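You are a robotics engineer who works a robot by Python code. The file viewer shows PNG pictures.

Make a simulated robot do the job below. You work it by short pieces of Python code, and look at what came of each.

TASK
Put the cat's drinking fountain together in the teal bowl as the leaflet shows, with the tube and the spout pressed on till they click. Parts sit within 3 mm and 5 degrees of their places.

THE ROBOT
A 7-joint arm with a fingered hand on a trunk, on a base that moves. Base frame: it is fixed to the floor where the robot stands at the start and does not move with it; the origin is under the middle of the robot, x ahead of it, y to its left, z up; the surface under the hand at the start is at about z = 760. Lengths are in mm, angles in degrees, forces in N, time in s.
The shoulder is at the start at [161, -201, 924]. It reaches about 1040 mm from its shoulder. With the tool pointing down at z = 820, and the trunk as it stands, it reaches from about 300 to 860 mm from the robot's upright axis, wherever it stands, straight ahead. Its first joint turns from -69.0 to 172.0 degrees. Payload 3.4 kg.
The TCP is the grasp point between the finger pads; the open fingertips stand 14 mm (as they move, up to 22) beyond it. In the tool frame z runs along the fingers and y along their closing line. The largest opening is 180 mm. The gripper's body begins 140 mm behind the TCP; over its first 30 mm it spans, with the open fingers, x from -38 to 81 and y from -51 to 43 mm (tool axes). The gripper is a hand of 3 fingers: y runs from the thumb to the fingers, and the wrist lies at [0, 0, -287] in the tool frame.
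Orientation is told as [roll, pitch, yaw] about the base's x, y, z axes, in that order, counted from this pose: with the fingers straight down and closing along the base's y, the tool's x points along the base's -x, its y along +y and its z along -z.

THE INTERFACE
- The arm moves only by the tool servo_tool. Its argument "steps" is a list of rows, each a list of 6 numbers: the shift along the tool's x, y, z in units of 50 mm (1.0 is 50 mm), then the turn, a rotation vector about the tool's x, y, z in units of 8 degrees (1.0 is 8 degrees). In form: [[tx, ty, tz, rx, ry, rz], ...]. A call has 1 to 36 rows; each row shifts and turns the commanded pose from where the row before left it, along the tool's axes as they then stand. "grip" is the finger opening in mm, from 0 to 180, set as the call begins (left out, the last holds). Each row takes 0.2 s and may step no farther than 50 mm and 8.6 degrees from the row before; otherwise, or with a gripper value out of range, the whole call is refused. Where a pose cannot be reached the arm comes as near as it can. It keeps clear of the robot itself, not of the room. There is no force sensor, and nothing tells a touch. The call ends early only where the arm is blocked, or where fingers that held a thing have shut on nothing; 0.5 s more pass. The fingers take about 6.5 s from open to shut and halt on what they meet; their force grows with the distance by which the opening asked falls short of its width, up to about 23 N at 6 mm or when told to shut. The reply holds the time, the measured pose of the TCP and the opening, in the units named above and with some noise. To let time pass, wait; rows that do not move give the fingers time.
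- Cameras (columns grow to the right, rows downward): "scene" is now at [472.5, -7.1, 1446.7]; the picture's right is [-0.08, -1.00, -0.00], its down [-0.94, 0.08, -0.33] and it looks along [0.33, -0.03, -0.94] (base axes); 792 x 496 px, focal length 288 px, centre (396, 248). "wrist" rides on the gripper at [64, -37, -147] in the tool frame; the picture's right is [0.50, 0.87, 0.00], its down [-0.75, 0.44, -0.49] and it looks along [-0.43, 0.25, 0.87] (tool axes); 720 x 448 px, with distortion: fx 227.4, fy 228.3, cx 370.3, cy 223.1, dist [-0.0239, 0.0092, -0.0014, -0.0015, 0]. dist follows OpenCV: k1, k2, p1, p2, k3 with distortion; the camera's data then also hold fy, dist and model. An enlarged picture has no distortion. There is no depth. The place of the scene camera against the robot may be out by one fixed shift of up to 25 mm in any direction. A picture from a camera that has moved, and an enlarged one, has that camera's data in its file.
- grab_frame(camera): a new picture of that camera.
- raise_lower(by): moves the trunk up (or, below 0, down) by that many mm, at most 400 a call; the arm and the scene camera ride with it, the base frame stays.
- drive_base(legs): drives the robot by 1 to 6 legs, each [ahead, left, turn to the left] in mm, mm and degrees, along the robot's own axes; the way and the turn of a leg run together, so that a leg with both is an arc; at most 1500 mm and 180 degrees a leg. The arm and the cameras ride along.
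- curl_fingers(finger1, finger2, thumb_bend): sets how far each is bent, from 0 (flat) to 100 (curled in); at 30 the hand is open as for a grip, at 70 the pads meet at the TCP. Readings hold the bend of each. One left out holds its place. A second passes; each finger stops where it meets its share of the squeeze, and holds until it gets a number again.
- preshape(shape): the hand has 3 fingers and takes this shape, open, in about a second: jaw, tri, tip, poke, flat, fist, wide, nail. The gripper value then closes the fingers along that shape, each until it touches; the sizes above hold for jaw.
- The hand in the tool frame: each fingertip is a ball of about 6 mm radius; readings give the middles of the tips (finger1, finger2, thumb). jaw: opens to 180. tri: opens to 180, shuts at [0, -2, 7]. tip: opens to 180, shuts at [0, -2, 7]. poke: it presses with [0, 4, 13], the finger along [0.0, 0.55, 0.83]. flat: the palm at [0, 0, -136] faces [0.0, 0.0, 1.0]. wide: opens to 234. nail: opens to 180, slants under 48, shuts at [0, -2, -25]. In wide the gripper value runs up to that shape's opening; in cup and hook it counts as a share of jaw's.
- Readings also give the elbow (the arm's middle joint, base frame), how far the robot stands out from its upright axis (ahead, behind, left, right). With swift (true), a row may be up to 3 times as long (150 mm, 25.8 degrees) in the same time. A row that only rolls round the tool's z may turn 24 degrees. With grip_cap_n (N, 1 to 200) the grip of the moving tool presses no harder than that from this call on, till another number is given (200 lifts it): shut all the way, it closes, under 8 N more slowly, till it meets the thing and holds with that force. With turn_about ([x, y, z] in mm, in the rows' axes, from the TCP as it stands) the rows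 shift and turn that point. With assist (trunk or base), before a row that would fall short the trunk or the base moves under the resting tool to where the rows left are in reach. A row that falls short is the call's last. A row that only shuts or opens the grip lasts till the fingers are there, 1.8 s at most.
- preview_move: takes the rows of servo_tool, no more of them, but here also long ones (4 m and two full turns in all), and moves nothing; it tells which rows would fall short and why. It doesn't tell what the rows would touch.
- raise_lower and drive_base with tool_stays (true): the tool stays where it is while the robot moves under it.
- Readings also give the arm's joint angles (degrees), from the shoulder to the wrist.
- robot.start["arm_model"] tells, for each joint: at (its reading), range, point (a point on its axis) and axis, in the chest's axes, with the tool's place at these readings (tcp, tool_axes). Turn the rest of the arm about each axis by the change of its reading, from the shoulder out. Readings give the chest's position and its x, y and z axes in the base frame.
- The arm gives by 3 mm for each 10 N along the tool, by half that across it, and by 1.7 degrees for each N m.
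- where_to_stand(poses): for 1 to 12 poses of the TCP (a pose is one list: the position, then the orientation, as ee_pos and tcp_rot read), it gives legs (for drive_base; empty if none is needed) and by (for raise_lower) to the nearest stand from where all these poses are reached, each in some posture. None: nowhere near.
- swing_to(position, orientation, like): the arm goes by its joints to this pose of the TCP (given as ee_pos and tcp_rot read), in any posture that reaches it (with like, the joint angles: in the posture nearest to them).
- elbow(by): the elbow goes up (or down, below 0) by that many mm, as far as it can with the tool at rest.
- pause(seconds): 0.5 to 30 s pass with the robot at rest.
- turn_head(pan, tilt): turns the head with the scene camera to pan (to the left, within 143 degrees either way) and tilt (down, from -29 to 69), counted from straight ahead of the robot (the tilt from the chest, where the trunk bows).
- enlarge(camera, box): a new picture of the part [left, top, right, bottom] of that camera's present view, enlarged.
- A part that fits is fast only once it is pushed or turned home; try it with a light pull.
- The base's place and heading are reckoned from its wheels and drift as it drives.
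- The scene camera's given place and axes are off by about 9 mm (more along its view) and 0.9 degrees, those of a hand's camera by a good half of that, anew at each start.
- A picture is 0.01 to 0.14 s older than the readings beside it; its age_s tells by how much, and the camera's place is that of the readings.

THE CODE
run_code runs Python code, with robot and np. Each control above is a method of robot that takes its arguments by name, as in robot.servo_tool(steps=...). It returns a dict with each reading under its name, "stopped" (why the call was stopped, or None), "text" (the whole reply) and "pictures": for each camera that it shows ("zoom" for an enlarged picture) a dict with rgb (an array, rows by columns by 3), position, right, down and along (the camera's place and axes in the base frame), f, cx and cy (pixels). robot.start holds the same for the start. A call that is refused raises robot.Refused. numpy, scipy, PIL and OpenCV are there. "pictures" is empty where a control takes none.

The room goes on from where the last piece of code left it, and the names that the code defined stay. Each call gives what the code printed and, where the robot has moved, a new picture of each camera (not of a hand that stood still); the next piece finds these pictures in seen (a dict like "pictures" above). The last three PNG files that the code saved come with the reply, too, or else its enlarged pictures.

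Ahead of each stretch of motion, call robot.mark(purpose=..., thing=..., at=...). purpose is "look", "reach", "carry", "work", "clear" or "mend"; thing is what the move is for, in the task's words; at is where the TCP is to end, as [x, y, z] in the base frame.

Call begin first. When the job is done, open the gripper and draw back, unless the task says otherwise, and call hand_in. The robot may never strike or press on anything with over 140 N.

Request:
begin()

```text
The code runs in /workdir/runs/start0.
clock: 0.0
ee_pos: [492.5, 177.4, 1108.4]
tcp_rot: [0.2, 0.2, 0.0]
opening: 180.0
shape: jaw
bend: [30.0, 30.0, 30.0]
fingertips: [[82.9, 48.3, 7.3], [-82.5, 47.8, 6.9], [0.7, -96.4, 6.9]]
joint angles: [170.1, -5.7, -73.7, 64.4, 136.4, -115.1, -1.2]
elbow: [393.9, -132.1, 1224.7]
trunk travel left (down, up): [-40.0, 502.0]
robot x, y, heading: [-0.1, 0.1, -0.2]
stands out: [585.0, 255.0, 236.0, 266.0]
chest position: [149.1, -1.1, 933.8]
chest axes: [[0.8748, 0.0005, -0.4845], [0.0, 1.0, 0.001], [0.4845, -0.0009, 0.8748]]
head pan, tilt: [-4.9, 70.4]
at 0 s; pictures: scene, wrist
```

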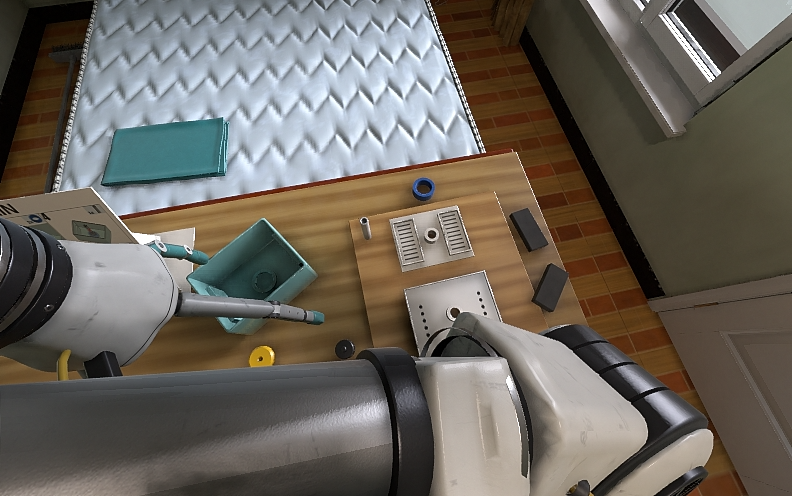

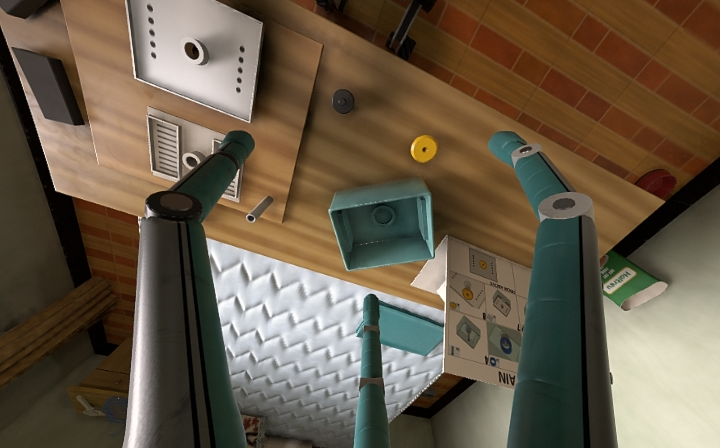

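```python
print(robot.start.keys())
print(robot.start['arm_model'])
for k,v in robot.start['pictures'].items():
    print(k,{a:b for a,b in v.items() if a!='rgb'})
from PIL import Image
def save(r,name,rot=0):
    p=r['pictures']['zoom'] if 'pictures' in r else r
    im=Image.fromarray(p['rgb'])
    if rot: im=im.rotate(rot,expand=True)
    im.save(name); return p
z1=save(robot.enlarge(camera='wrist',box=[420,220,600,400]),'a.png',180)
z2=save(robot.enlarge(camera='scene',box=[0,170,200,300]),'b.png')
z3=save(robot.enlarge(camera='scene',box=[340,160,580,360]),'c.png')
print({a:b for a,b in z1.items() if a!='rgb'},z1['rgb'].shape)
```

```text
dict_keys(['stopped', 'text', 'clock', 'ee_pos', 'tcp_rot', 'opening', 'shape', 'bend', 'fingertips', 'joint angles', 'elbow', 'trunk travel left (down, up)', 'robot x, y, heading', 'stands out', 'chest position', 'chest axes', 'head pan, tilt', 'pictures', 'arm_model'])
{'at': [170.06, -5.72, -73.73, 64.44, 136.41, -115.1, -1.18], 'range': [[-66.0, 170.0], [-23.0, 147.0], [-147.0, 147.0], [2.0, 144.0], [-164.0, 164.0], [-115.0, 115.0], [-172.0, 172.0]], 'point': [[14.8, -125.1, -1.1], [14.7, -200.0, -1.0], [33.9, -188.4, 112.2], [69.4, -130.7, 374.9], [56.5, -38.1, 447.1], [68.1, 179.2, 571.2], [95.0, 179.2, 523.2]], 'axis': [[-0.0005, -1.0, 0.0009], [0.9859, -0.0006, -0.1671], [0.1663, 0.1005, 0.9809], [-0.9419, -0.2782, 0.1882], [-0.1915, 0.9051, 0.3796], [0.8725, -0.0202, 0.4882], [0.4883, 0.0006, -0.8727]], 'slides': [False, False, False, False, False, False, False], 'tcp': [208.4, 179.4, 320.5], 'tool_axes': [[-0.8727, -0.0005, -0.4883], [-0.0007, 1.0, 0.0003], [0.4883, 0.0006, -0.8727]]}
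scene {'position': array([ 472.5,   -7.1, 1446.7]), 'right': array([-8.470e-02, -9.964e-01, -5.000e-04]), 'down': array([-0.9403,  0.0801, -0.3307]), 'along': array([ 0.3295, -0.0275, -0.9437]), 'f': 288.2, 'cx': 396.0, 'cy': 248.0, 'age_s': 0.101}
wrist {'position': array([ 429.1,  140.6, 1257.3]), 'right': array([-0.5007,  0.8657,  0.0021]), 'down': array([0.7536, 0.4347, 0.4931]), 'along': array([ 0.426 ,  0.2484, -0.8699]), 'f': 227.4, 'cx': 370.3, 'cy': 223.1, 'fy': 228.3, 'dist': array([-0.0239,  0.0092, -0.0014, -0.0015,  0.    ]), 'model': 'radial', 'age_s': 0.099}
{'position': array([ 429.1,  140.6, 1257.3]), 'right': array([-0.5007,  0.8657,  0.0021]), 'down': array([0.7536, 0.4347, 0.4931]), 'along': array([ 0.426 ,  0.2484, -0.8699]), 'f': 558.2, 'cx': 10.4, 'cy': 7.4, 'age_s': 0.099} (450, 720, 3)
at 0 s; pictures: a.png, b.png, c.png
```

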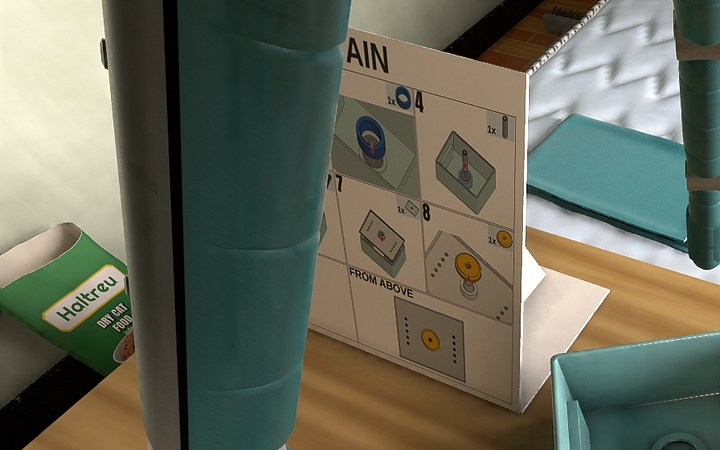

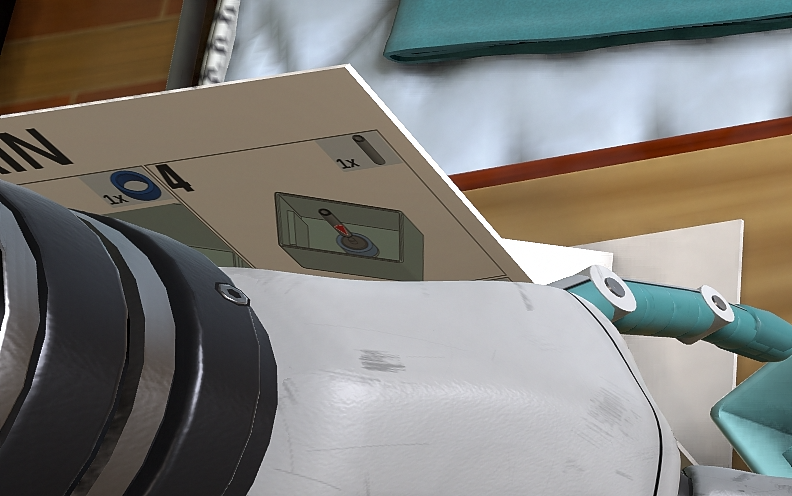

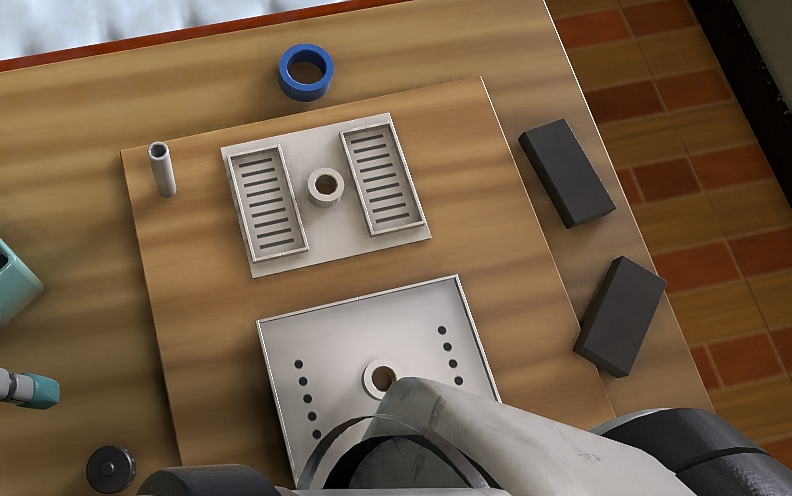

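```python
W0=robot.start['pictures']['wrist']; S0=robot.start['pictures']['scene']
z4=save(robot.enlarge(camera='wrist',box=[310,160,470,280]),'a.png',180)
z5=save(robot.enlarge(camera='wrist',box=[310,70,470,180]),'b.png',180)
z6=save(robot.enlarge(camera='wrist',box=[0,0,330,240]),'c.png',180)
```

```text
at 0 s; pictures: a.png, b.png, c.png
```

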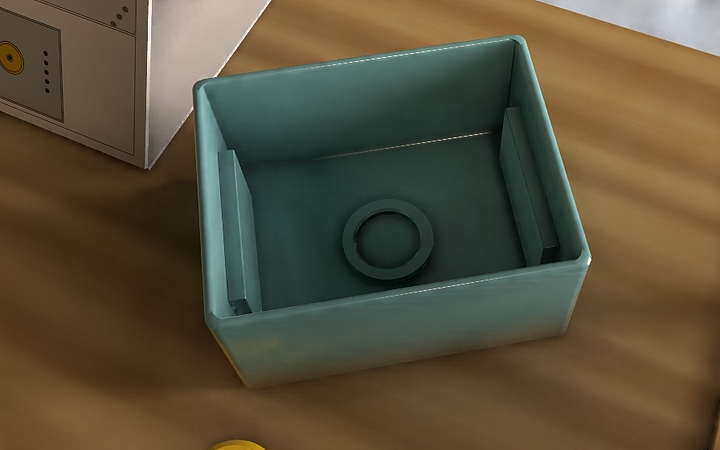

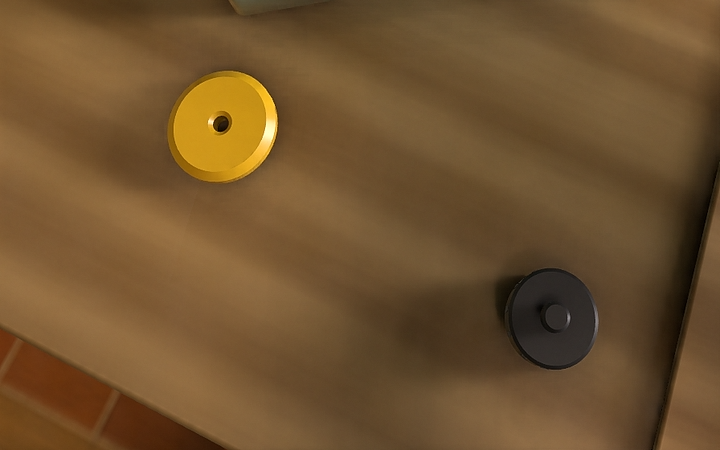

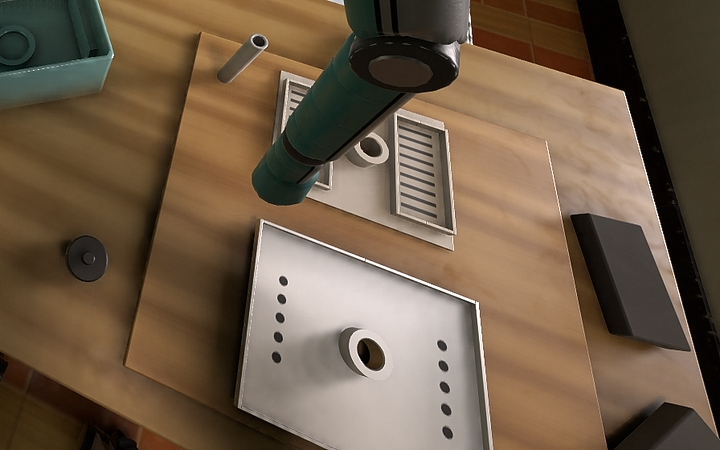

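```python
import cv2
from scipy.spatial.transform import Rotation as Rot
np.set_printoptions(precision=2,suppress=True,linewidth=150)
def ray(p,u,v):
    if 'dist' in p:
        K=np.array([[p['f'],0,p['cx']],[0,p['fy'],p['cy']],[0,0,1]])
        x,y=cv2.undistortPointsIter(np.array([[[u,v]]],float),K,np.array(p['dist']),None,None,(3,50,1e-9))[0,0]
    else:
        x=(u-p['cx'])/p['f']; y=(v-p['cy'])/p['f']
    d=x*np.array(p['right'])+y*np.array(p['down'])+np.array(p['along'])
    return np.array(p['position'],float),d/np.linalg.norm(d)
def onz(p,u,v,z):
    o,d=ray(p,u,v); return o+d*(z-o[2])/d[2]
def tri(*obs):
    A=np.zeros((3,3));b=np.zeros(3);rs=[]
    for p,u,v in obs:
        o,d=ray(p,u,v);M=np.eye(3)-np.outer(d,d);A+=M;b+=M@o;rs.append((o,M))
    x=np.linalg.solve(A,b)
    return x,np.array([np.linalg.norm(M@(x-o)) for o,M in rs])
def proj(p,X):
    X=np.atleast_2d(X)-np.array(p['position'])
    c=np.stack([X@p['right'],X@p['down'],X@p['along']],1)
    if 'dist' in p:
        K=np.array([[p['f'],0,p['cx']],[0,p['fy'],p['cy']],[0,0,1]])
        return cv2.projectPoints(c,np.zeros(3),np.zeros(3),K,np.array(p['dist']))[0][:,0]
    return np.stack([p['cx']+p['f']*c[:,0]/c[:,2],p['cy']+p['f']*c[:,1]/c[:,2]],1)
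z7=save(robot.enlarge(camera='scene',box=[170,205,390,375]),'a.png')
print(z7['rgb'].shape,z4['rgb'].shape,z5['rgb'].shape,z6['rgb'].shape)
def R180(p,u,v): 
    h,w=p['rgb'].shape[:2]; return (p,w-1-u,h-1-v)
print('pump top',tri((z3,106,469),R180(z5,556,317)))
print('tube top',tri((z3,158,149),R180(z6,260,41)))
print('tube bot',tri((z3,168,192),R180(z6,225,76)))
print('board corner',tri((z3,121,151),R180(z6,201,32)))
print('board corner2',tri((z3,481,76),R180(z6,547,141)))
print('lid corner',tri((z3,257,321),R180(z6,261,219)))
print('lid corner2',tri((z3,457,275),R180(z6,479,301)))
print('tray hub',tri((z3,326,184),R180(z6,373,148)))
print('lid hub',tri((z3,384,378),R180(z6,371,353)))
print('leaflet top corner',tri((z2,347,65),R180(z1,528,73)))
print('leaflet bottom',onz(*R180(z1,520,412),760))
```

```text
(496, 792, 3) (450, 720, 3) (450, 720, 3) (450, 720, 3)
pump top (array([473.3 , 104.77, 788.78]), array([8.83, 8.83]))
tube top (array([752.92,  39.28, 841.86]), array([5.55, 5.55]))
tube bot (array([748.35,  40.2 , 748.09]), array([3.78, 3.78]))
board corner (array([804.67,  88.77, 736.92]), array([4.29, 4.29]))
board corner2 (array([ 845.83, -306.13,  765.89]), array([4.96, 4.96]))
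lid corner (array([597.2 , -39.42, 768.55]), array([7., 7.]))
lid corner2 (array([ 623.55, -232.99,  782.51]), array([5.77, 5.77]))
tray hub (array([ 725.35, -120.38,  786.01]), array([6.7, 6.7]))
lid hub (array([ 531.04, -147.42,  788.07]), array([7.58, 7.58]))
leaflet top corner (array([791.23, 521.73, 996.87]), array([5.96, 5.96]))
leaflet bottom [604.17 473.26 760.  ]
at 0 s; pictures: a.png
```

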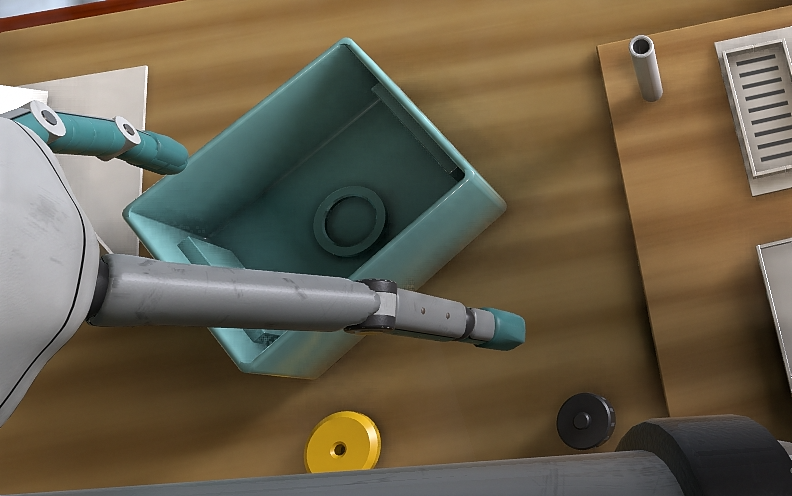

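```python
print('pump',onz(*R180(z5,556,317),795), onz(z3,106,469,795))
print('spout',onz(*R180(z5,219,123),785), onz(z7,339,449,785))
for n,a,b in [('c1',(520,38),(346,39)),('c2',(589,259),(503,205)),('c3',(211,324),(243,370)),('c4',(197,85),(125,213)),('sock',(388,239),(349,221))]:
    print(n,tri(R180(z4,*a),(z7,*b)), onz(*R180(z4,*a),850 if n!='sock' else 775))
print('bowl bottom',onz(*R180(z4,246,387),760),onz(*R180(z4,566,332),760))
print('table edge',onz(*R180(z5,0,324),760),onz(*R180(z5,226,449),760), onz(W0,665,205,760), onz(W0,56,190,760))
print('ring',onz(z3,306,67,785))
print('pads',onz(z3,568,172,775),onz(z3,622,315,775))
def RT(rpy):
    return Rot.from_euler('xyz',rpy,degrees=True).as_matrix()@np.diag([-1,1,-1.])
print(RT([0.2,0.2,0])@np.array([64,-37,-147])+robot.start['ee_pos'])
poses=[[470,105,780,0,0,0],[640,290,790,0,0,0],[640,290,950,0,0,0],[860,-120,780,0,0,0],[860,-120,900,0,0,0],[750,40,830,0,0,0],[720,-380,775,0,0,0],[560,-380,775,0,0,0],[460,270,780,0,0,0]]
print(robot.where_to_stand(poses=poses)['text'])
```

```text
pump [464.23 103.23 795.  ] [481.78 105.85 795.  ]
spout [457.41 285.91 785.  ] [477.17 284.53 785.  ]
c1 (array([795.91, 287.16, 812.58]), array([1.72, 1.72])) [763.8  273.35 850.  ]
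c2 (array([646.37, 163.23, 832.12]), array([11.73, 11.73])) [645.42 171.15 850.  ]
c3 (array([537.69, 367.92, 762.36]), array([6.32, 6.32])) [514.68 323.33 850.  ]
c4 (array([677.74, 485.61, 762.37]), array([0.55, 0.55])) [633.89 425.08 850.  ]
sock (array([667.49, 320.81, 703.83]), array([4.46, 4.46])) [633.91 294.38 775.  ]
bowl bottom [511.6  320.52 760.  ] [639.91 168.86 760.  ]
table edge [332.02 327.75 760.  ] [345.96 205.13 760.  ] [267.33 886.53 760.  ] [ 963.33 -395.12  760.  ]
ring [ 866.5  -113.29  785.  ]
pads [ 728.13 -366.57  775.  ] [ 578.85 -382.76  775.  ]
[ 429.01  139.89 1255.49]
legs: [[75.0, 0.0, 0.0], [0.0, 0.0, 30.0]]
by: 0.0
at 0 s; pictures: scene, wrist
```

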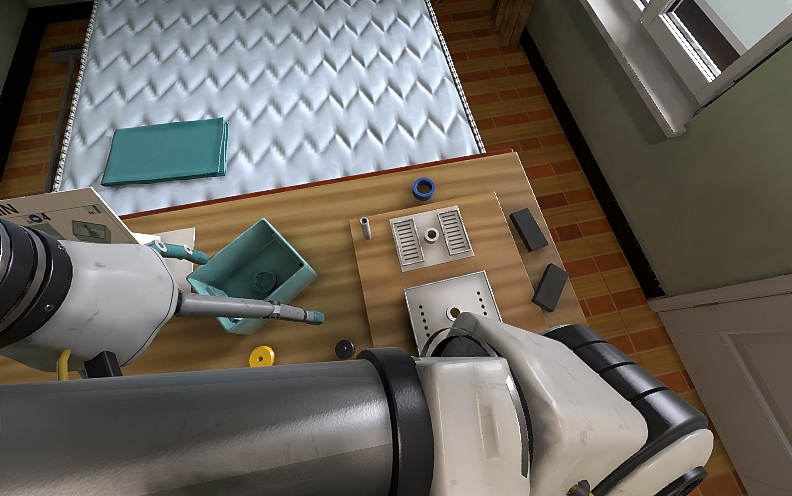

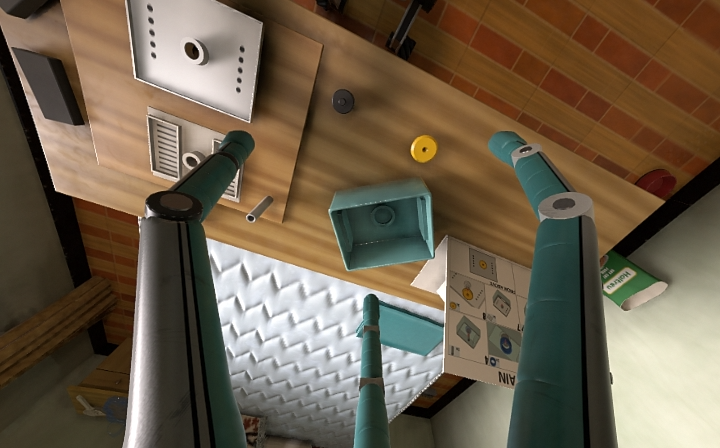

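```python
z8=save(robot.enlarge(camera='wrist',box=[280,0,520,110]),'a.png',180)
AM=robot.start['arm_model']
q0=np.array(AM['at']);PT=np.array(AM['point']);AX=np.array(AM['axis']);AX/=np.linalg.norm(AX,axis=1)[:,None];RNG=np.array(AM['range'])
def fk(q,chest):
    R=np.eye(3);t=np.zeros(3);pts=[]
    for i in range(7):
        pts.append(R@PT[i]+t)
        Ri=Rot.from_rotvec(AX[i]*np.radians(q[i]-q0[i])).as_matrix()
        t=t+R@(PT[i]-Ri@PT[i]);R=R@Ri
    p=R@np.array(AM['tcp'])+t;Rt=R@np.array(AM['tool_axes']).T
    cp,cR=chest
    return cp+cR@p,cR@Rt,cp+np.array(pts)@cR.T
def chest_of(r): return np.array(r['chest position']),np.array(r['chest axes']).T
C0=chest_of(robot.start)
print(fk(q0,C0))
from scipy.optimize import least_squares
def ik(p,R,chest,qi,w=0.02):
    mid=RNG.mean(1);half=(RNG[:,1]-RNG[:,0])/2
    def f(q):
        a,b,_=fk(q,chest)
        return np.r_[a-p,Rot.from_matrix(b@R.T).as_rotvec()*300,((q-mid)/half)**3*1.0,w*0.1*(q-qi)]
    s=least_squares(f,np.clip(qi,RNG[:,0]+.1,RNG[:,1]-.1),bounds=(RNG[:,0],RNG[:,1]))
    return s.x,np.linalg.norm(s.fun[:6])
tg={'pump':[465,103,790],'bowl':[638,296,790],'bowlhi':[638,296,960],'ring':[860,-115,780],'ringhi':[850,-100,880],'tube':[750,40,850],'pad1':[728,-366,775],'pad2':[579,-383,775],'lid':[531,-147,790],'spout':[457,286,780]}
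for sh in [[0,0,0],[40,180,0]]:
    ch=(C0[0]+sh,C0[1]);print(sh)
    for n,p in tg.items():
        q,e=ik(np.array(p),RT([0,0,0]),ch,q0)
        print(n,q.round(0),round(e,1),fk(q,ch)[2][3].round(0))
```

```text
(array([ 486.69,  178.12, 1113.38]), array([[-1., -0.,  0.],
       [-0.,  1.,  0.],
       [-0.,  0., -1.]]), array([[ 161.51, -126.19,  925.54],
       [ 161.48, -201.09,  925.6 ],
       [ 233.12, -189.58, 1015.34],
       [ 391.45, -132.1 , 1228.01],
       [ 415.15,  -39.57, 1297.51],
       [ 485.42,  177.62, 1400.67],
       [ 485.7 ,  177.68, 1345.65]]))
[0, 0, 0]
pump [139.  14. -80. 125. 115. -90.  23.] 0.0 [ 516. -261. 1065.]
bowl [136. -20. -86.  62. 106. -96.  -7.] 0.0 [ 496.  -41. 1034.]
bowlhi [ 152.  -23.  -80.   45.  115. -106.  -16.] 19.1 [ 444.  -22. 1118.]
ring [133.  15. -94.  56. 101. -97. -49.] 0.0 [ 530. -272. 1015.]
ringhi [ 140.    9.  -93.   45.  105. -105.  -53.] 0.0 [ 520. -229. 1066.]
tube [141.  10. -91.  74. 110. -99. -24.] 0.0 [ 518. -238. 1070.]
pad1 [ 135.   56.  -92.   93.  100. -101.  -52.] 0.0 [ 393. -503.  992.]
pad2 [ 130.   76.  -80.  122.  104. -106.  -42.] 0.0 [ 279. -568.  955.]
lid [139.  53. -83. 135. 115. -97.  -5.] 0.0 [ 404. -487. 1018.]
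spout [139. -14. -83.  97. 110. -89.  22.] 0.0 [ 503.  -79. 1060.]
[40, 180, 0]
pump [ 170.   39. -104.  144.  132.  -73.    3.] 10.7 [ 406. -241. 1169.]
bowl [138.  11. -87. 104. 110. -92.   3.] 0.0 [ 563.  -64. 1054.]
bowlhi [ 151.    7.  -79.   86.  122. -105.   -4.] 0.0 [ 524.  -36. 1138.]
ring [134.  38. -95.  71. 100. -98. -56.] 0.0 [ 515. -230. 1011.]
ringhi [ 144.   33.  -97.   65.  106. -105.  -57.] 0.0 [ 511. -204. 1066.]
tube [ 143.   36.  -91.   96.  111. -101.  -28.] 0.0 [ 503. -222. 1060.]
pad1 [ 133.   68.  -89.   83.   94. -105.  -74.] 0.0 [ 371. -365.  970.]
pad2 [ 103.   90.  -53.  109.   97. -110.  -70.] 0.0 [ 233. -406.  937.]
lid [ 129.   81.  -69.  138.  115. -108.  -28.] 0.0 [ 290. -396.  953.]
spout [139.  12. -79. 131. 115. -88.  31.] 0.0 [ 558.  -68. 1066.]
at 0 s; pictures: a.png
```

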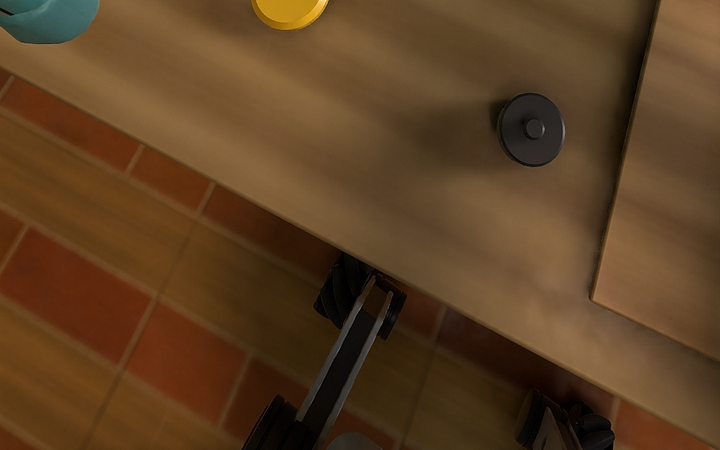

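```python
tg['pumphi']=[465,103,900];tg['lidhi']=[531,-147,930];tg['tubehi']=[750,40,980];tg['pad1hi']=[700,-300,880];tg['pad2hi']=[579,-350,880]
for sh in [[0,110,0],[20,110,0]]:
    ch=(C0[0]+sh,C0[1]);print(sh)
    for n,p in tg.items():
        q,e=ik(np.array(p),RT([0,0,0]),ch,q0)
        print(n,q.round(0),round(e,1),fk(q,ch)[2][3].round(0))
```

```text
[0, 110, 0]
pump [139.  31. -79. 137. 118. -91.  18.] 0.0 [ 482. -264. 1054.]
bowl [137.  -1. -88.  86. 108. -93.  -3.] 0.0 [ 526.  -54. 1048.]
bowlhi [ 151.   -7.  -81.   65.  118. -106.  -11.] 0.0 [ 479.  -15. 1132.]
ring [133.  25. -95.  58. 100. -98. -57.] 0.0 [ 513. -226. 1012.]
ringhi [ 141.   20.  -96.   49.  105. -105.  -59.] 0.0 [ 507. -190. 1066.]
tube [ 142.   24.  -92.   84.  110. -100.  -29.] 0.0 [ 497. -219. 1067.]
pad1 [ 134.   61.  -92.   83.   96. -102.  -67.] 0.0 [ 371. -410.  983.]
pad2 [ 124.   82.  -75.  111.   99. -109.  -59.] 0.0 [ 241. -469.  942.]
lid [ 136.   68.  -80.  135.  114. -103.  -20.] 0.0 [ 324. -437.  982.]
spout [139.   3. -82. 117. 112. -89.  25.] 0.0 [ 522.  -76. 1063.]
pumphi [ 147.   29.  -70.  126.  131. -101.   15.] 0.0 [ 464. -254. 1102.]
lidhi [ 152.   61.  -78.  120.  128. -115.  -20.] 0.0 [ 339. -411. 1049.]
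tubehi [ 152.   16.  -91.   65.  117. -110.  -36.] 0.0 [ 478. -168. 1133.]
pad1hi [ 147.   57.  -93.   88.  105. -111.  -57.] 0.0 [ 371. -397. 1034.]
pad2hi [ 160.   75. -100.  107.  110. -115.  -55.] 0.0 [ 264. -454. 1007.]
[20, 110, 0]
pump [140.  31. -77. 139. 119. -91.  21.] 0.0 [ 502. -262. 1056.]
bowl [137.   0. -87.  90. 109. -93.   1.] 0.0 [ 545.  -60. 1051.]
bowlhi [ 151.   -5.  -80.   70.  119. -106.   -8.] 0.0 [ 499.  -26. 1135.]
ring [134.  29. -95.  66. 101. -97. -53.] 0.0 [ 522. -251. 1015.]
ringhi [ 142.   24.  -96.   59.  107. -104.  -54.] 0.0 [ 516. -220. 1069.]
tube [142.  26. -91.  89. 111. -99. -26.] 0.0 [ 512. -232. 1068.]
pad1 [ 134.   64.  -91.   88.   96. -103.  -65.] 0.0 [ 374. -422.  978.]
pad2 [ 120.   85.  -69.  115.  100. -110.  -59.] 0.0 [ 244. -472.  938.]
lid [ 135.   70.  -78.  138.  115. -104.  -18.] 0.0 [ 334. -442.  979.]
spout [139.   2. -81. 119. 113. -88.  28.] 0.0 [ 541.  -72. 1065.]
pumphi [ 147.   29.  -68.  128.  132. -100.   18.] 0.0 [ 484. -254. 1102.]
lidhi [ 153.   62.  -77.  123.  130. -115.  -18.] 0.0 [ 348. -417. 1048.]
tubehi [ 152.   19.  -90.   72.  118. -110.  -33.] 0.0 [ 492. -186. 1134.]
pad1hi [ 147.   60.  -92.   92.  106. -112.  -55.] 0.0 [ 377. -408. 1028.]
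pad2hi [ 167.   77. -106.  110.  111. -115.  -54.] 0.0 [ 266. -459. 1007.]
at 0 s; pictures: none, as the robot has not moved
```

```python
robot.mark(purpose='reach',thing='pump',at=[492,287,1108])
r=robot.drive_base(legs=[[0,110,0]])
print(r['text'])
```

```text
clock: 1.8
ee_pos: [492.4, 289.7, 1108.9]
tcp_rot: [0.2, 0.2, 0.0]
opening: 180.0
shape: jaw
bend: [30.0, 30.0, 30.0]
fingertips: [[82.9, 48.3, 7.3], [-82.5, 47.8, 6.9], [0.7, -96.4, 6.9]]
joint angles: [170.0, -5.7, -73.7, 64.5, 136.4, -115.1, -1.1]
elbow: [393.1, -22.6, 1225.2]
trunk travel left (down, up): [-40.0, 502.0]
robot x, y, heading: [1.3, 114.0, 0.1]
stands out: [585.0, 258.0, 258.0, 266.0]
chest position: [149.7, 112.4, 933.3]
chest axes: [[0.8748, -0.0003, -0.4845], [0.0007, 1.0, 0.0007], [0.4845, -0.001, 0.8748]]
head pan, tilt: [-4.9, 70.4]
at 2 s; pictures: scene, wrist
```

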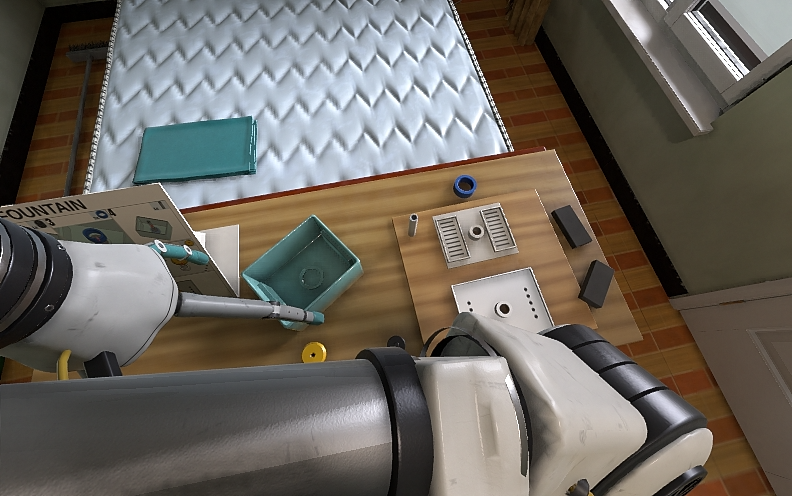

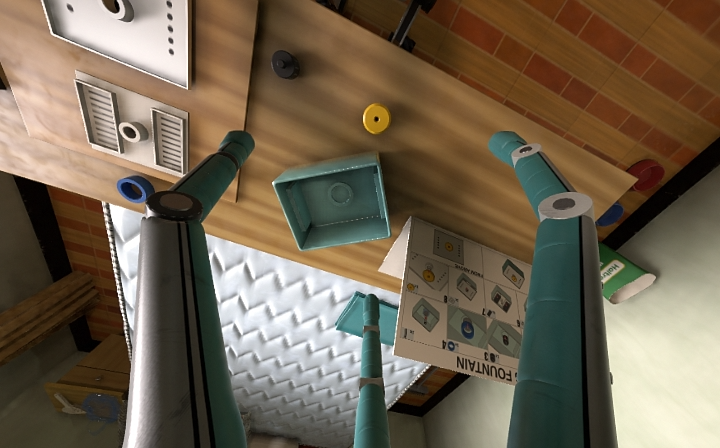

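```python
r1=r; W1=seen['wrist'];S1=seen['scene']
l1=save(robot.enlarge(camera='wrist',box=[385,210,545,390]),'a.png',180)
l2=save(robot.enlarge(camera='wrist',box=[440,290,535,365]),'b.png',180)
l3=save(robot.enlarge(camera='wrist',box=[440,245,535,320]),'c.png',180)
```

```text
at 2 s; pictures: a.png, b.png, c.png
```

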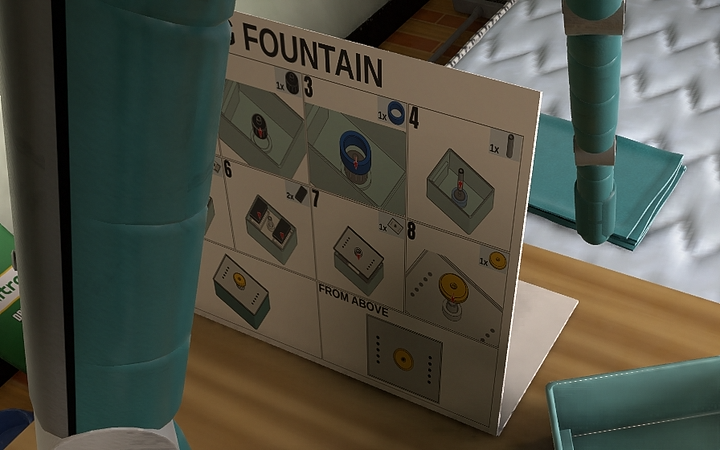

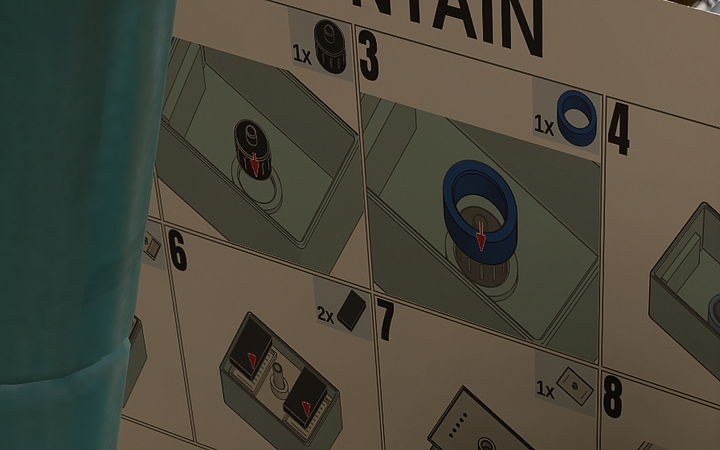

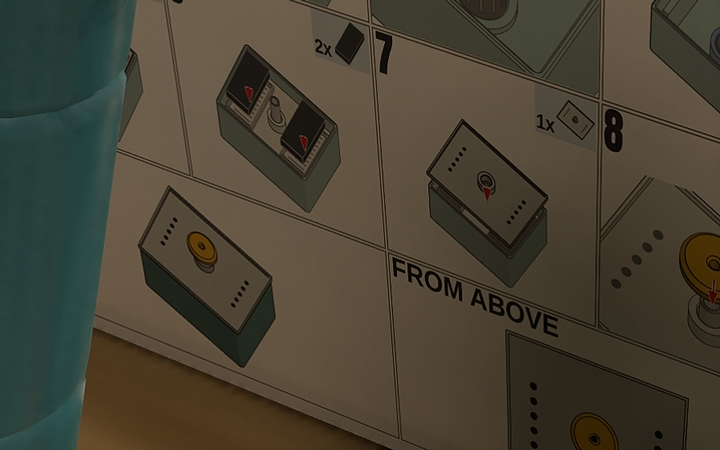

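```python
import time,pickle
def meta(p): return {a:b for a,b in p.items() if a!='rgb'}
print(meta(W1));print(meta(l1));print(meta(l2))
for i in range(3):
    g=robot.grab_frame(camera='wrist');print(g.keys(), g['text'][:200]);print(meta(g['pictures']['wrist']))
t=time.time()
e=robot.enlarge(camera='wrist',box=[280,150,400,225]);print(time.time()-t,e['text'],meta(e['pictures']['zoom']))
```

```text
{'position': array([ 430. ,  253.2, 1256.2]), 'right': array([-0.5 ,  0.87,  0.  ]), 'down': array([0.75, 0.43, 0.49]), 'along': array([ 0.42,  0.25, -0.87]), 'f': 227.4, 'cx': 370.3, 'cy': 223.1, 'fy': 228.3, 'dist': array([-0.02,  0.01, -0.  , -0.  ,  0.  ]), 'model': 'radial', 'age_s': 0.108}
{'position': array([ 430. ,  253.2, 1256.2]), 'right': array([-0.5 ,  0.87,  0.  ]), 'down': array([0.75, 0.43, 0.49]), 'along': array([ 0.42,  0.25, -0.87]), 'f': 559.0, 'cx': 122.3, 'cy': 32.0, 'age_s': 0.108}
{'position': array([ 430. ,  253.2, 1256.2]), 'right': array([-0.5 ,  0.87,  0.  ]), 'down': array([0.75, 0.43, 0.49]), 'along': array([ 0.42,  0.25, -0.87]), 'f': 1324.8, 'cx': -334.2, 'cy': -390.8, 'age_s': 0.108}
dict_keys(['stopped', 'text', 'taken', 'pictures']) taken
{'position': array([ 430. ,  253.2, 1256.2]), 'right': array([-0.5 ,  0.87,  0.  ]), 'down': array([0.75, 0.43, 0.49]), 'along': array([ 0.42,  0.25, -0.87]), 'f': 227.4, 'cx': 370.3, 'cy': 223.1, 'fy': 228.3, 'dist': array([-0.02,  0.01, -0.  , -0.  ,  0.  ]), 'model': 'radial', 'age_s': 0.108}
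dict_keys(['stopped', 'text', 'taken', 'pictures']) taken
{'position': array([ 430. ,  253.2, 1256.2]), 'right': array([-0.5 ,  0.87,  0.  ]), 'down': array([0.75, 0.43, 0.49]), 'along': array([ 0.42,  0.25, -0.87]), 'f': 227.4, 'cx': 370.3, 'cy': 223.1, 'fy': 228.3, 'dist': array([-0.02,  0.01, -0.  , -0.  ,  0.  ]), 'model': 'radial', 'age_s': 0.108}
dict_keys(['stopped', 'text', 'taken', 'pictures']) taken
{'position': array([ 430. ,  253.2, 1256.2]), 'right': array([-0.5 ,  0.87,  0.  ]), 'down': array([0.75, 0.43, 0.49]), 'along': array([ 0.42,  0.25, -0.87]), 'f': 227.4, 'cx': 370.3, 'cy': 223.1, 'fy': 228.3, 'dist': array([-0.02,  0.01, -0.  , -0.  ,  0.  ]), 'model': 'radial', 'age_s': 0.108}
2.404583692550659 5.98 times; it has an f, cx and cy of its own {'position': array([ 430. ,  253.2, 1256.2]), 'right': array([-0.5 ,  0.87,  0.  ]), 'down': array([0.75, 0.43, 0.49]), 'along': array([ 0.42,  0.25, -0.87]), 'f': 1360.5, 'cx': 541.6, 'cy': 437.3, 'age_s': 0.108}
at 2 s; pictures: 020_zoom.png
```

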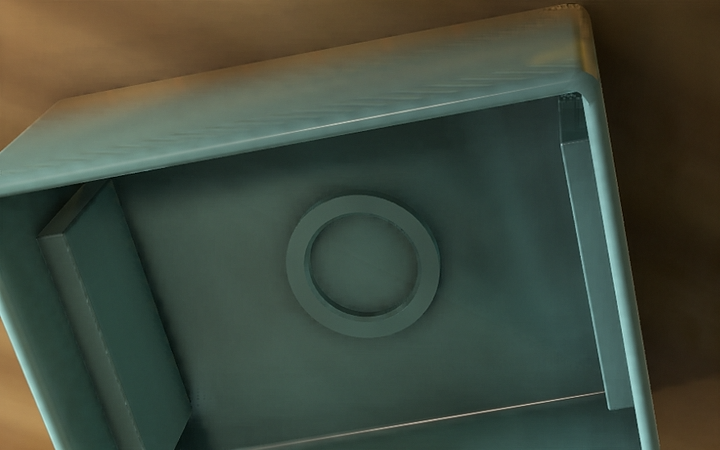

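```python
import os
os.makedirs('dat',exist_ok=True)
V={}   # name -> mosaic view
def zoom(cam,box):
    p=dict(robot.enlarge(camera=cam,box=[int(round(b)) for b in box])['pictures']['zoom'])
    p['cx']-=.5;p['cy']-=.5
    return p
def mosaic(name,cam='wrist',n=4,region=None,F=None,reading=None):
    Wd,Hd=(720,448) if cam=='wrist' else (792,496)
    tw,th=Wd/n,Hd/n
    x0,y0,x1,y1=region or (0,0,Wd,Hd)
    nx=max(1,int(np.ceil((x1-x0-tw)/(tw*0.94)-1e-6))+1);ny=max(1,int(np.ceil((y1-y0-th)/(th*0.92)-1e-6))+1)
    tiles=[zoom(cam,[a,b,a+tw,b+th]) for b in np.linspace(y0,max(y0,y1-th),ny) for a in np.linspace(x0,max(x0,x1-tw),nx)]
    F=F or round((227.4 if cam=='wrist' else 288.2)*n)
    xs=[(e-t['cx'])/t['f'] for t in tiles for e in (0,t['rgb'].shape[1]-1)];ys=[(e-t['cy'])/t['f'] for t in tiles for e in (0,t['rgb'].shape[0]-1)]
    cx=-int(min(xs)*F);cy=-int(min(ys)*F);w=int(max(xs)*F)+cx;h=int(max(ys)*F)+cy
    acc=np.zeros((h,w,3),np.float32);ws=np.zeros((h,w),np.float32)
    for t in tiles:
        s=F/t['f'];M=np.array([[s,0,cx-s*t['cx']],[0,s,cy-s*t['cy']]])
        hh,ww=t['rgb'].shape[:2]
        wt=np.outer(np.minimum(np.arange(hh),np.arange(hh)[::-1]).clip(0,60),np.minimum(np.arange(ww),np.arange(ww)[::-1]).clip(0,60)).astype(np.float32)
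        wt=cv2.warpAffine(wt,M,(w,h))
        acc+=cv2.warpAffine(t['rgb'].astype(np.float32),M,(w,h),flags=cv2.INTER_CUBIC,borderMode=cv2.BORDER_REPLICATE)*wt[...,None];ws+=wt
    p=meta(tiles[0]);p.update(f=float(F),cx=float(cx),cy=float(cy),rgb=(acc/np.maximum(ws,1e-6)[...,None]).clip(0,255).astype(np.uint8),cam=cam,name=name)
    p['given']={k:np.array(p[k]) for k in ('position','right','down','along')}
    if reading is not None: p['reading']={k:v for k,v in reading.items() if k!='pictures'}
    V[name]=p;pickle.dump(p,open(f'dat/{name}.pk','wb'))
    return p
def show(p,fn,box=None,width=1400,gamma=1.0,draw=None):
    im=p['rgb'];h,w=im.shape[:2]
    x0,y0,x1,y1=[int(b) for b in (box if box is not None else (0,0,w,h))]
    s=min(width/(x1-x0),1000/(y1-y0))
    if s<1:
        im=cv2.GaussianBlur(im,(0,0),0.4/s)
    out=cv2.warpAffine(im,np.array([[s,0,-s*x0],[0,s,-s*y0]]),(int((x1-x0)*s),int((y1-y0)*s)),flags=cv2.INTER_CUBIC)
    if gamma!=1: out=(255*(out/255.)**gamma).astype(np.uint8)
    out=np.ascontiguousarray(out)
    cols=[(255,0,0),(0,255,0),(255,255,0),(255,0,255),(0,255,255),(255,128,0)]
    for i,X in enumerate(draw or []):
        uv=(proj(p,X)-[x0,y0])*s
        for a in uv:
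            if np.all(np.abs(a)<1e4): cv2.circle(out,(int(a[0]*16),int(a[1]*16)),16 if len(uv)>8 else 48,cols[i%6],-1,cv2.LINE_AA,4)
    Image.fromarray(out).save(fn)
    q=meta(p);q.update(f=p['f']*s,cx=(p['cx']-x0)*s,cy=(p['cy']-y0)*s,s=s,x0=x0,y0=y0)
    return q
t=time.time()
mosaic('w1','wrist',3,reading=r1);print(time.time()-t)
show(V['w1'],'a.png');
```

```text
39.691521644592285
at 2 s; pictures: a.png
```

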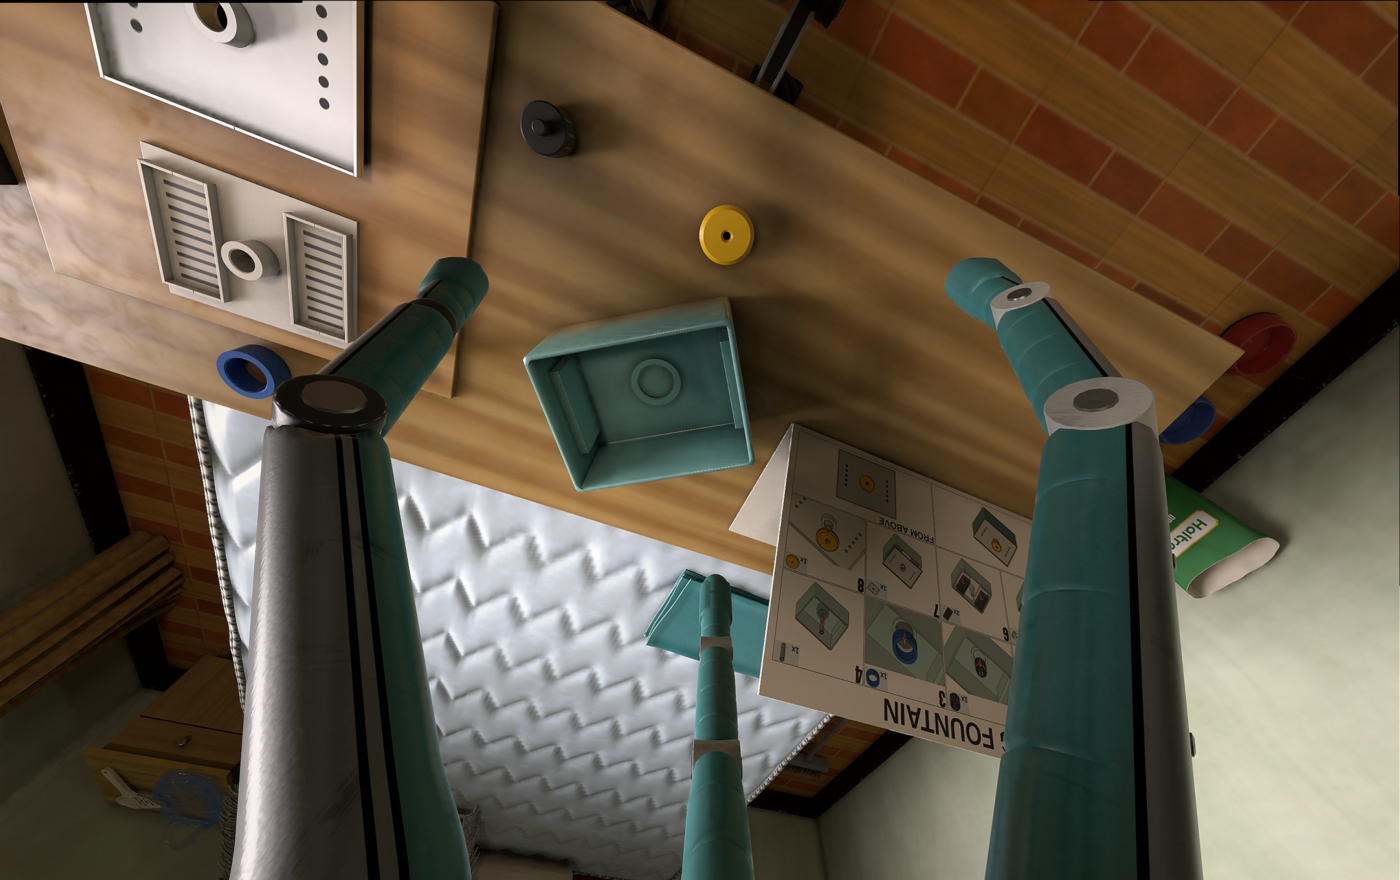

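```python
t=time.time()
mosaic('s1','scene',5,region=(220,150,650,380),reading=r1);print(time.time()-t)
show(V['s1'],'a.png',width=1800);
```

```text
16.91863512992859
at 2 s; pictures: a.png
```

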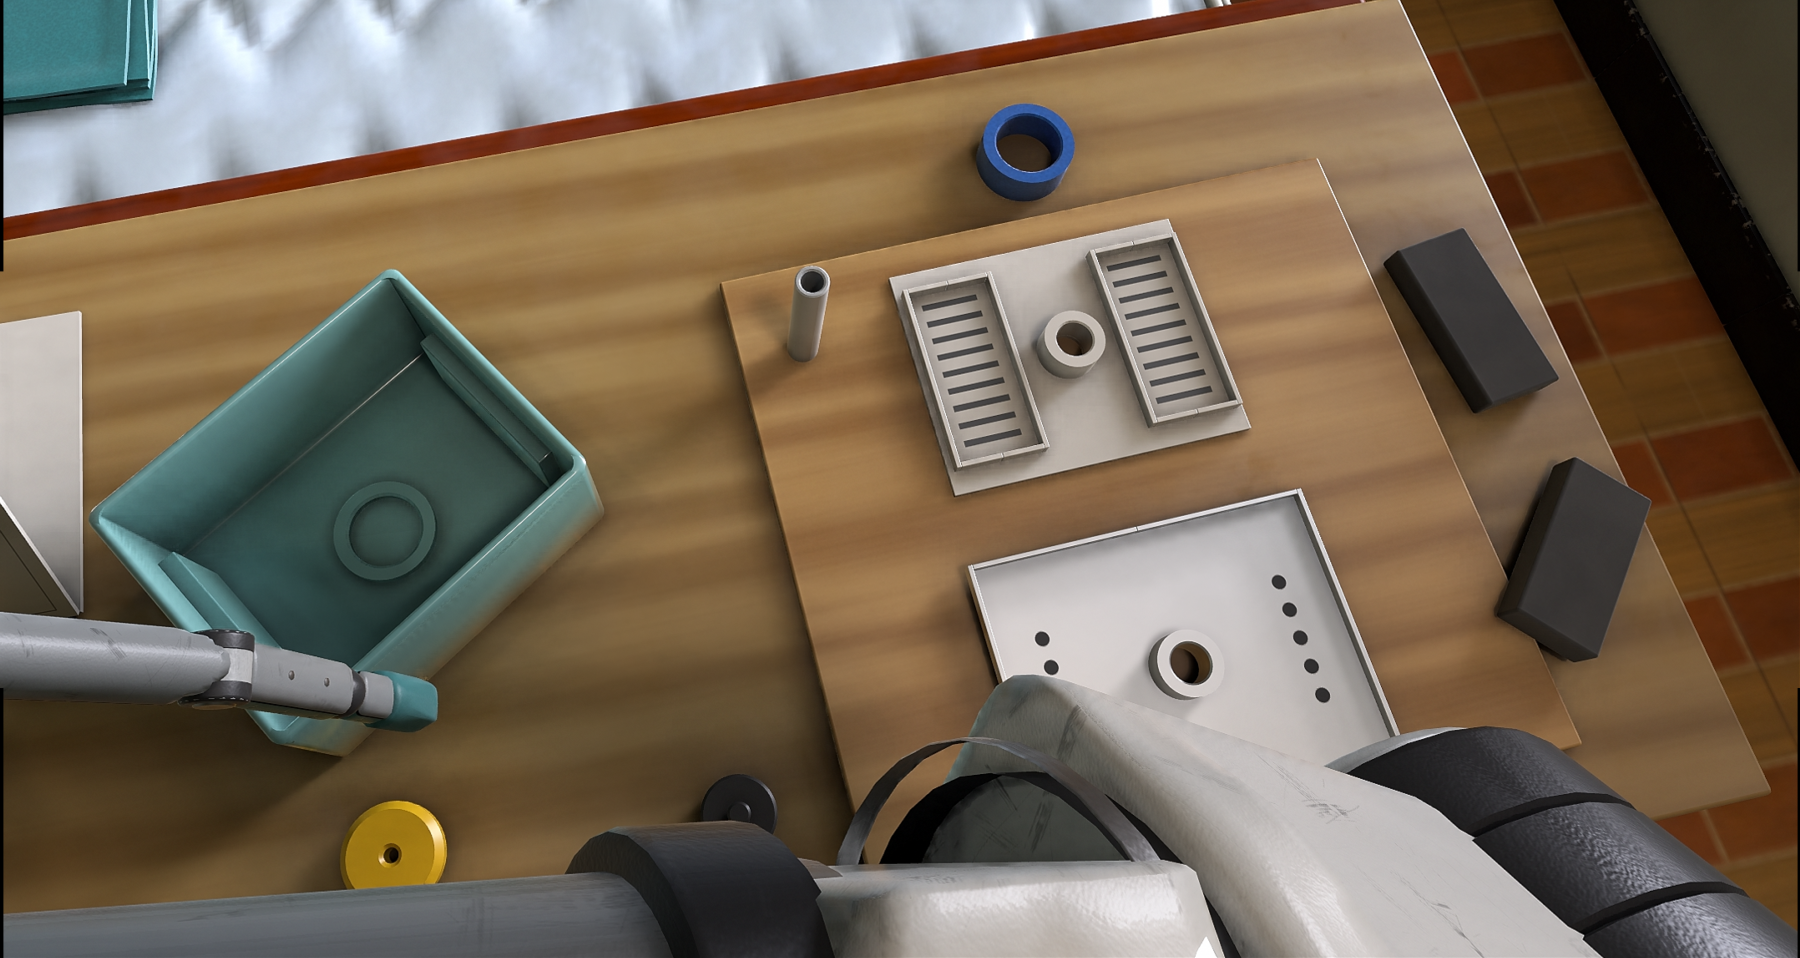

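```python
from scipy.interpolate import CubicSpline, PchipInterpolator
from scipy.spatial.transform import Slerp
CMD={'p':np.array([492.9,290.2,1109.0]),'R':RT([0.2,0.2,0.0])}
LOG=[]
def plan(way,rpy=None,vmax=40,wmax=7,acc=14,rad=40,rot_span=(0,1)):
    P=[CMD['p']]+[np.array(w,float) for w in way]
    pts=[P[0]]
    for i in range(1,len(P)-1):
        a,b,c=P[i-1],P[i],P[i+1];la,lc=np.linalg.norm(b-a),np.linalg.norm(c-b)
        rr=rad[i-1] if hasattr(rad,'__len__') else rad
        A=b+(a-b)/la*min(rr,la*(0.9 if i==1 else .5));C=b+(c-b)/lc*min(rr,lc*(0.9 if i==len(P)-2 else .5))
        for t in np.linspace(0,1,15): pts.append((1-t)**2*A+2*t*(1-t)*b+t*t*C)
    pts.append(P[-1]);pts=np.array(pts)
    s=np.r_[0,np.cumsum(np.linalg.norm(np.diff(pts,axis=0),axis=1))];L=s[-1]
    R1=CMD['R'] if rpy is None else (RT(rpy) if np.ndim(rpy)==1 else rpy)
    rv=Rot.from_matrix(R1@CMD['R'].T).as_rotvec();ang=np.degrees(np.linalg.norm(rv))
    for n in range(1,200):
        k=np.arange(n);v=np.minimum(vmax,np.minimum((k+.7)*acc,(n-k-.3)*acc))
        if v.sum()<L: continue
        u=np.cumsum(v)/v.sum()
        tt=np.clip((np.arange(1,n+1)/n-rot_span[0])/(rot_span[1]-rot_span[0]),0,1);ur=0.5*tt+0.5*(3*tt**2-2*tt**3)
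        if np.max(np.diff(np.r_[0,ur]))*ang<=wmax: break
    return [(np.array([np.interp(a*L,s,pts[:,j]) for j in range(3)]),Rot.from_rotvec(rv*b).as_matrix()@CMD['R']) for a,b in zip(u,ur)]
def rows_of(poses):
    p,R=CMD['p'],CMD['R'];rows=[]
    for p1,R1 in poses:
        rows.append([float(x) for x in np.r_[R.T@(p1-p)/50,np.degrees(Rot.from_matrix(R.T@R1).as_rotvec())/8]]);p,R=p1,R1
    return rows
def brief(r):
    print('t',r['clock'],'stopped',r['stopped'],'ee',r['ee_pos'],r['tcp_rot'],'cmd',CMD['p'],'open',r['opening'],'bend',r['bend'],'\n tips',r['fingertips'],'q',r['joint angles'],'chest',r['chest position'])
def run(poses,**kw):
    global LAST
    rows=rows_of(poses)
    assert len(rows)<=36,len(rows)
    r=robot.servo_tool(steps=rows,**kw)
    CMD['p'],CMD['R']=poses[-1][0].copy(),poses[-1][1].copy()
    LOG.append(dict(cmd=dict(CMD),r={k:v for k,v in r.items() if k!='pictures'}));LAST=r
    brief(r);return r
def hold(n=1): return [(CMD['p'].copy(),CMD['R'].copy())]*n
def preview(poses):
    print(len(poses),robot.preview_move(steps=rows_of(poses))['text'])
ps=plan([[464,103,920],[464,103,865]],[0,0,-20],rad=50)
preview(ps)
```

```text
11 every row is in reach
fingertips at the last pose, as now bent (base frame): [[401.0, 176.0, 859.0], [557.0, 119.0, 859.0], [430.0, 12.0, 859.0]]
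at 2 s; pictures: scene, wrist
```

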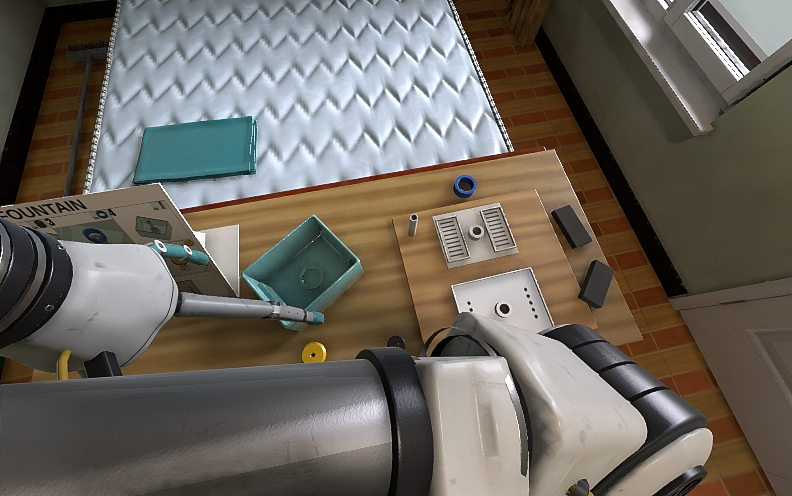

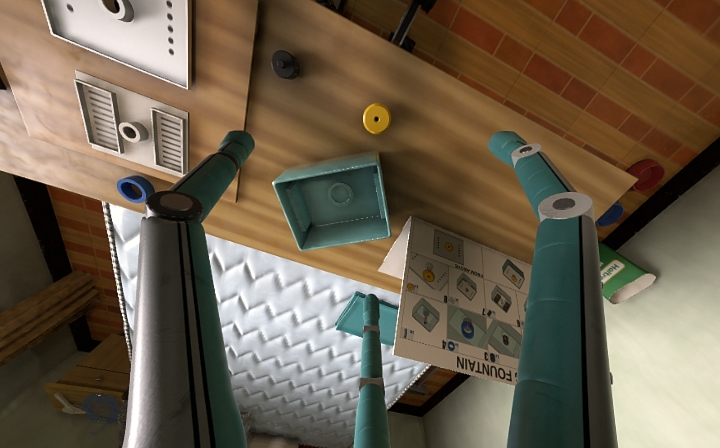

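```python
robot.mark(purpose='reach',thing='pump',at=[464,103,790])
ps=plan([[464,103,920],[464,103,865]],[0,0,-20],rad=50,vmax=26)
r2=run(ps,grip=70)
```

```text
t 5.7 stopped None ee [462.1, 102.4, 865.0] [0.2, 0.0, -19.9] cmd [464. 103. 865.] open 69.4 bend [55.0, 55.0, 55.0] 
 tips [[35.0, 19.9, 6.5], [-34.8, 20.5, 6.8], [-0.1, -41.4, 7.5]] q [151.7, 30.8, -78.0, 130.1, 129.9, -92.5, 33.1] chest [148.9, 109.8, 932.9]
at 6 s; pictures: scene, wrist
```

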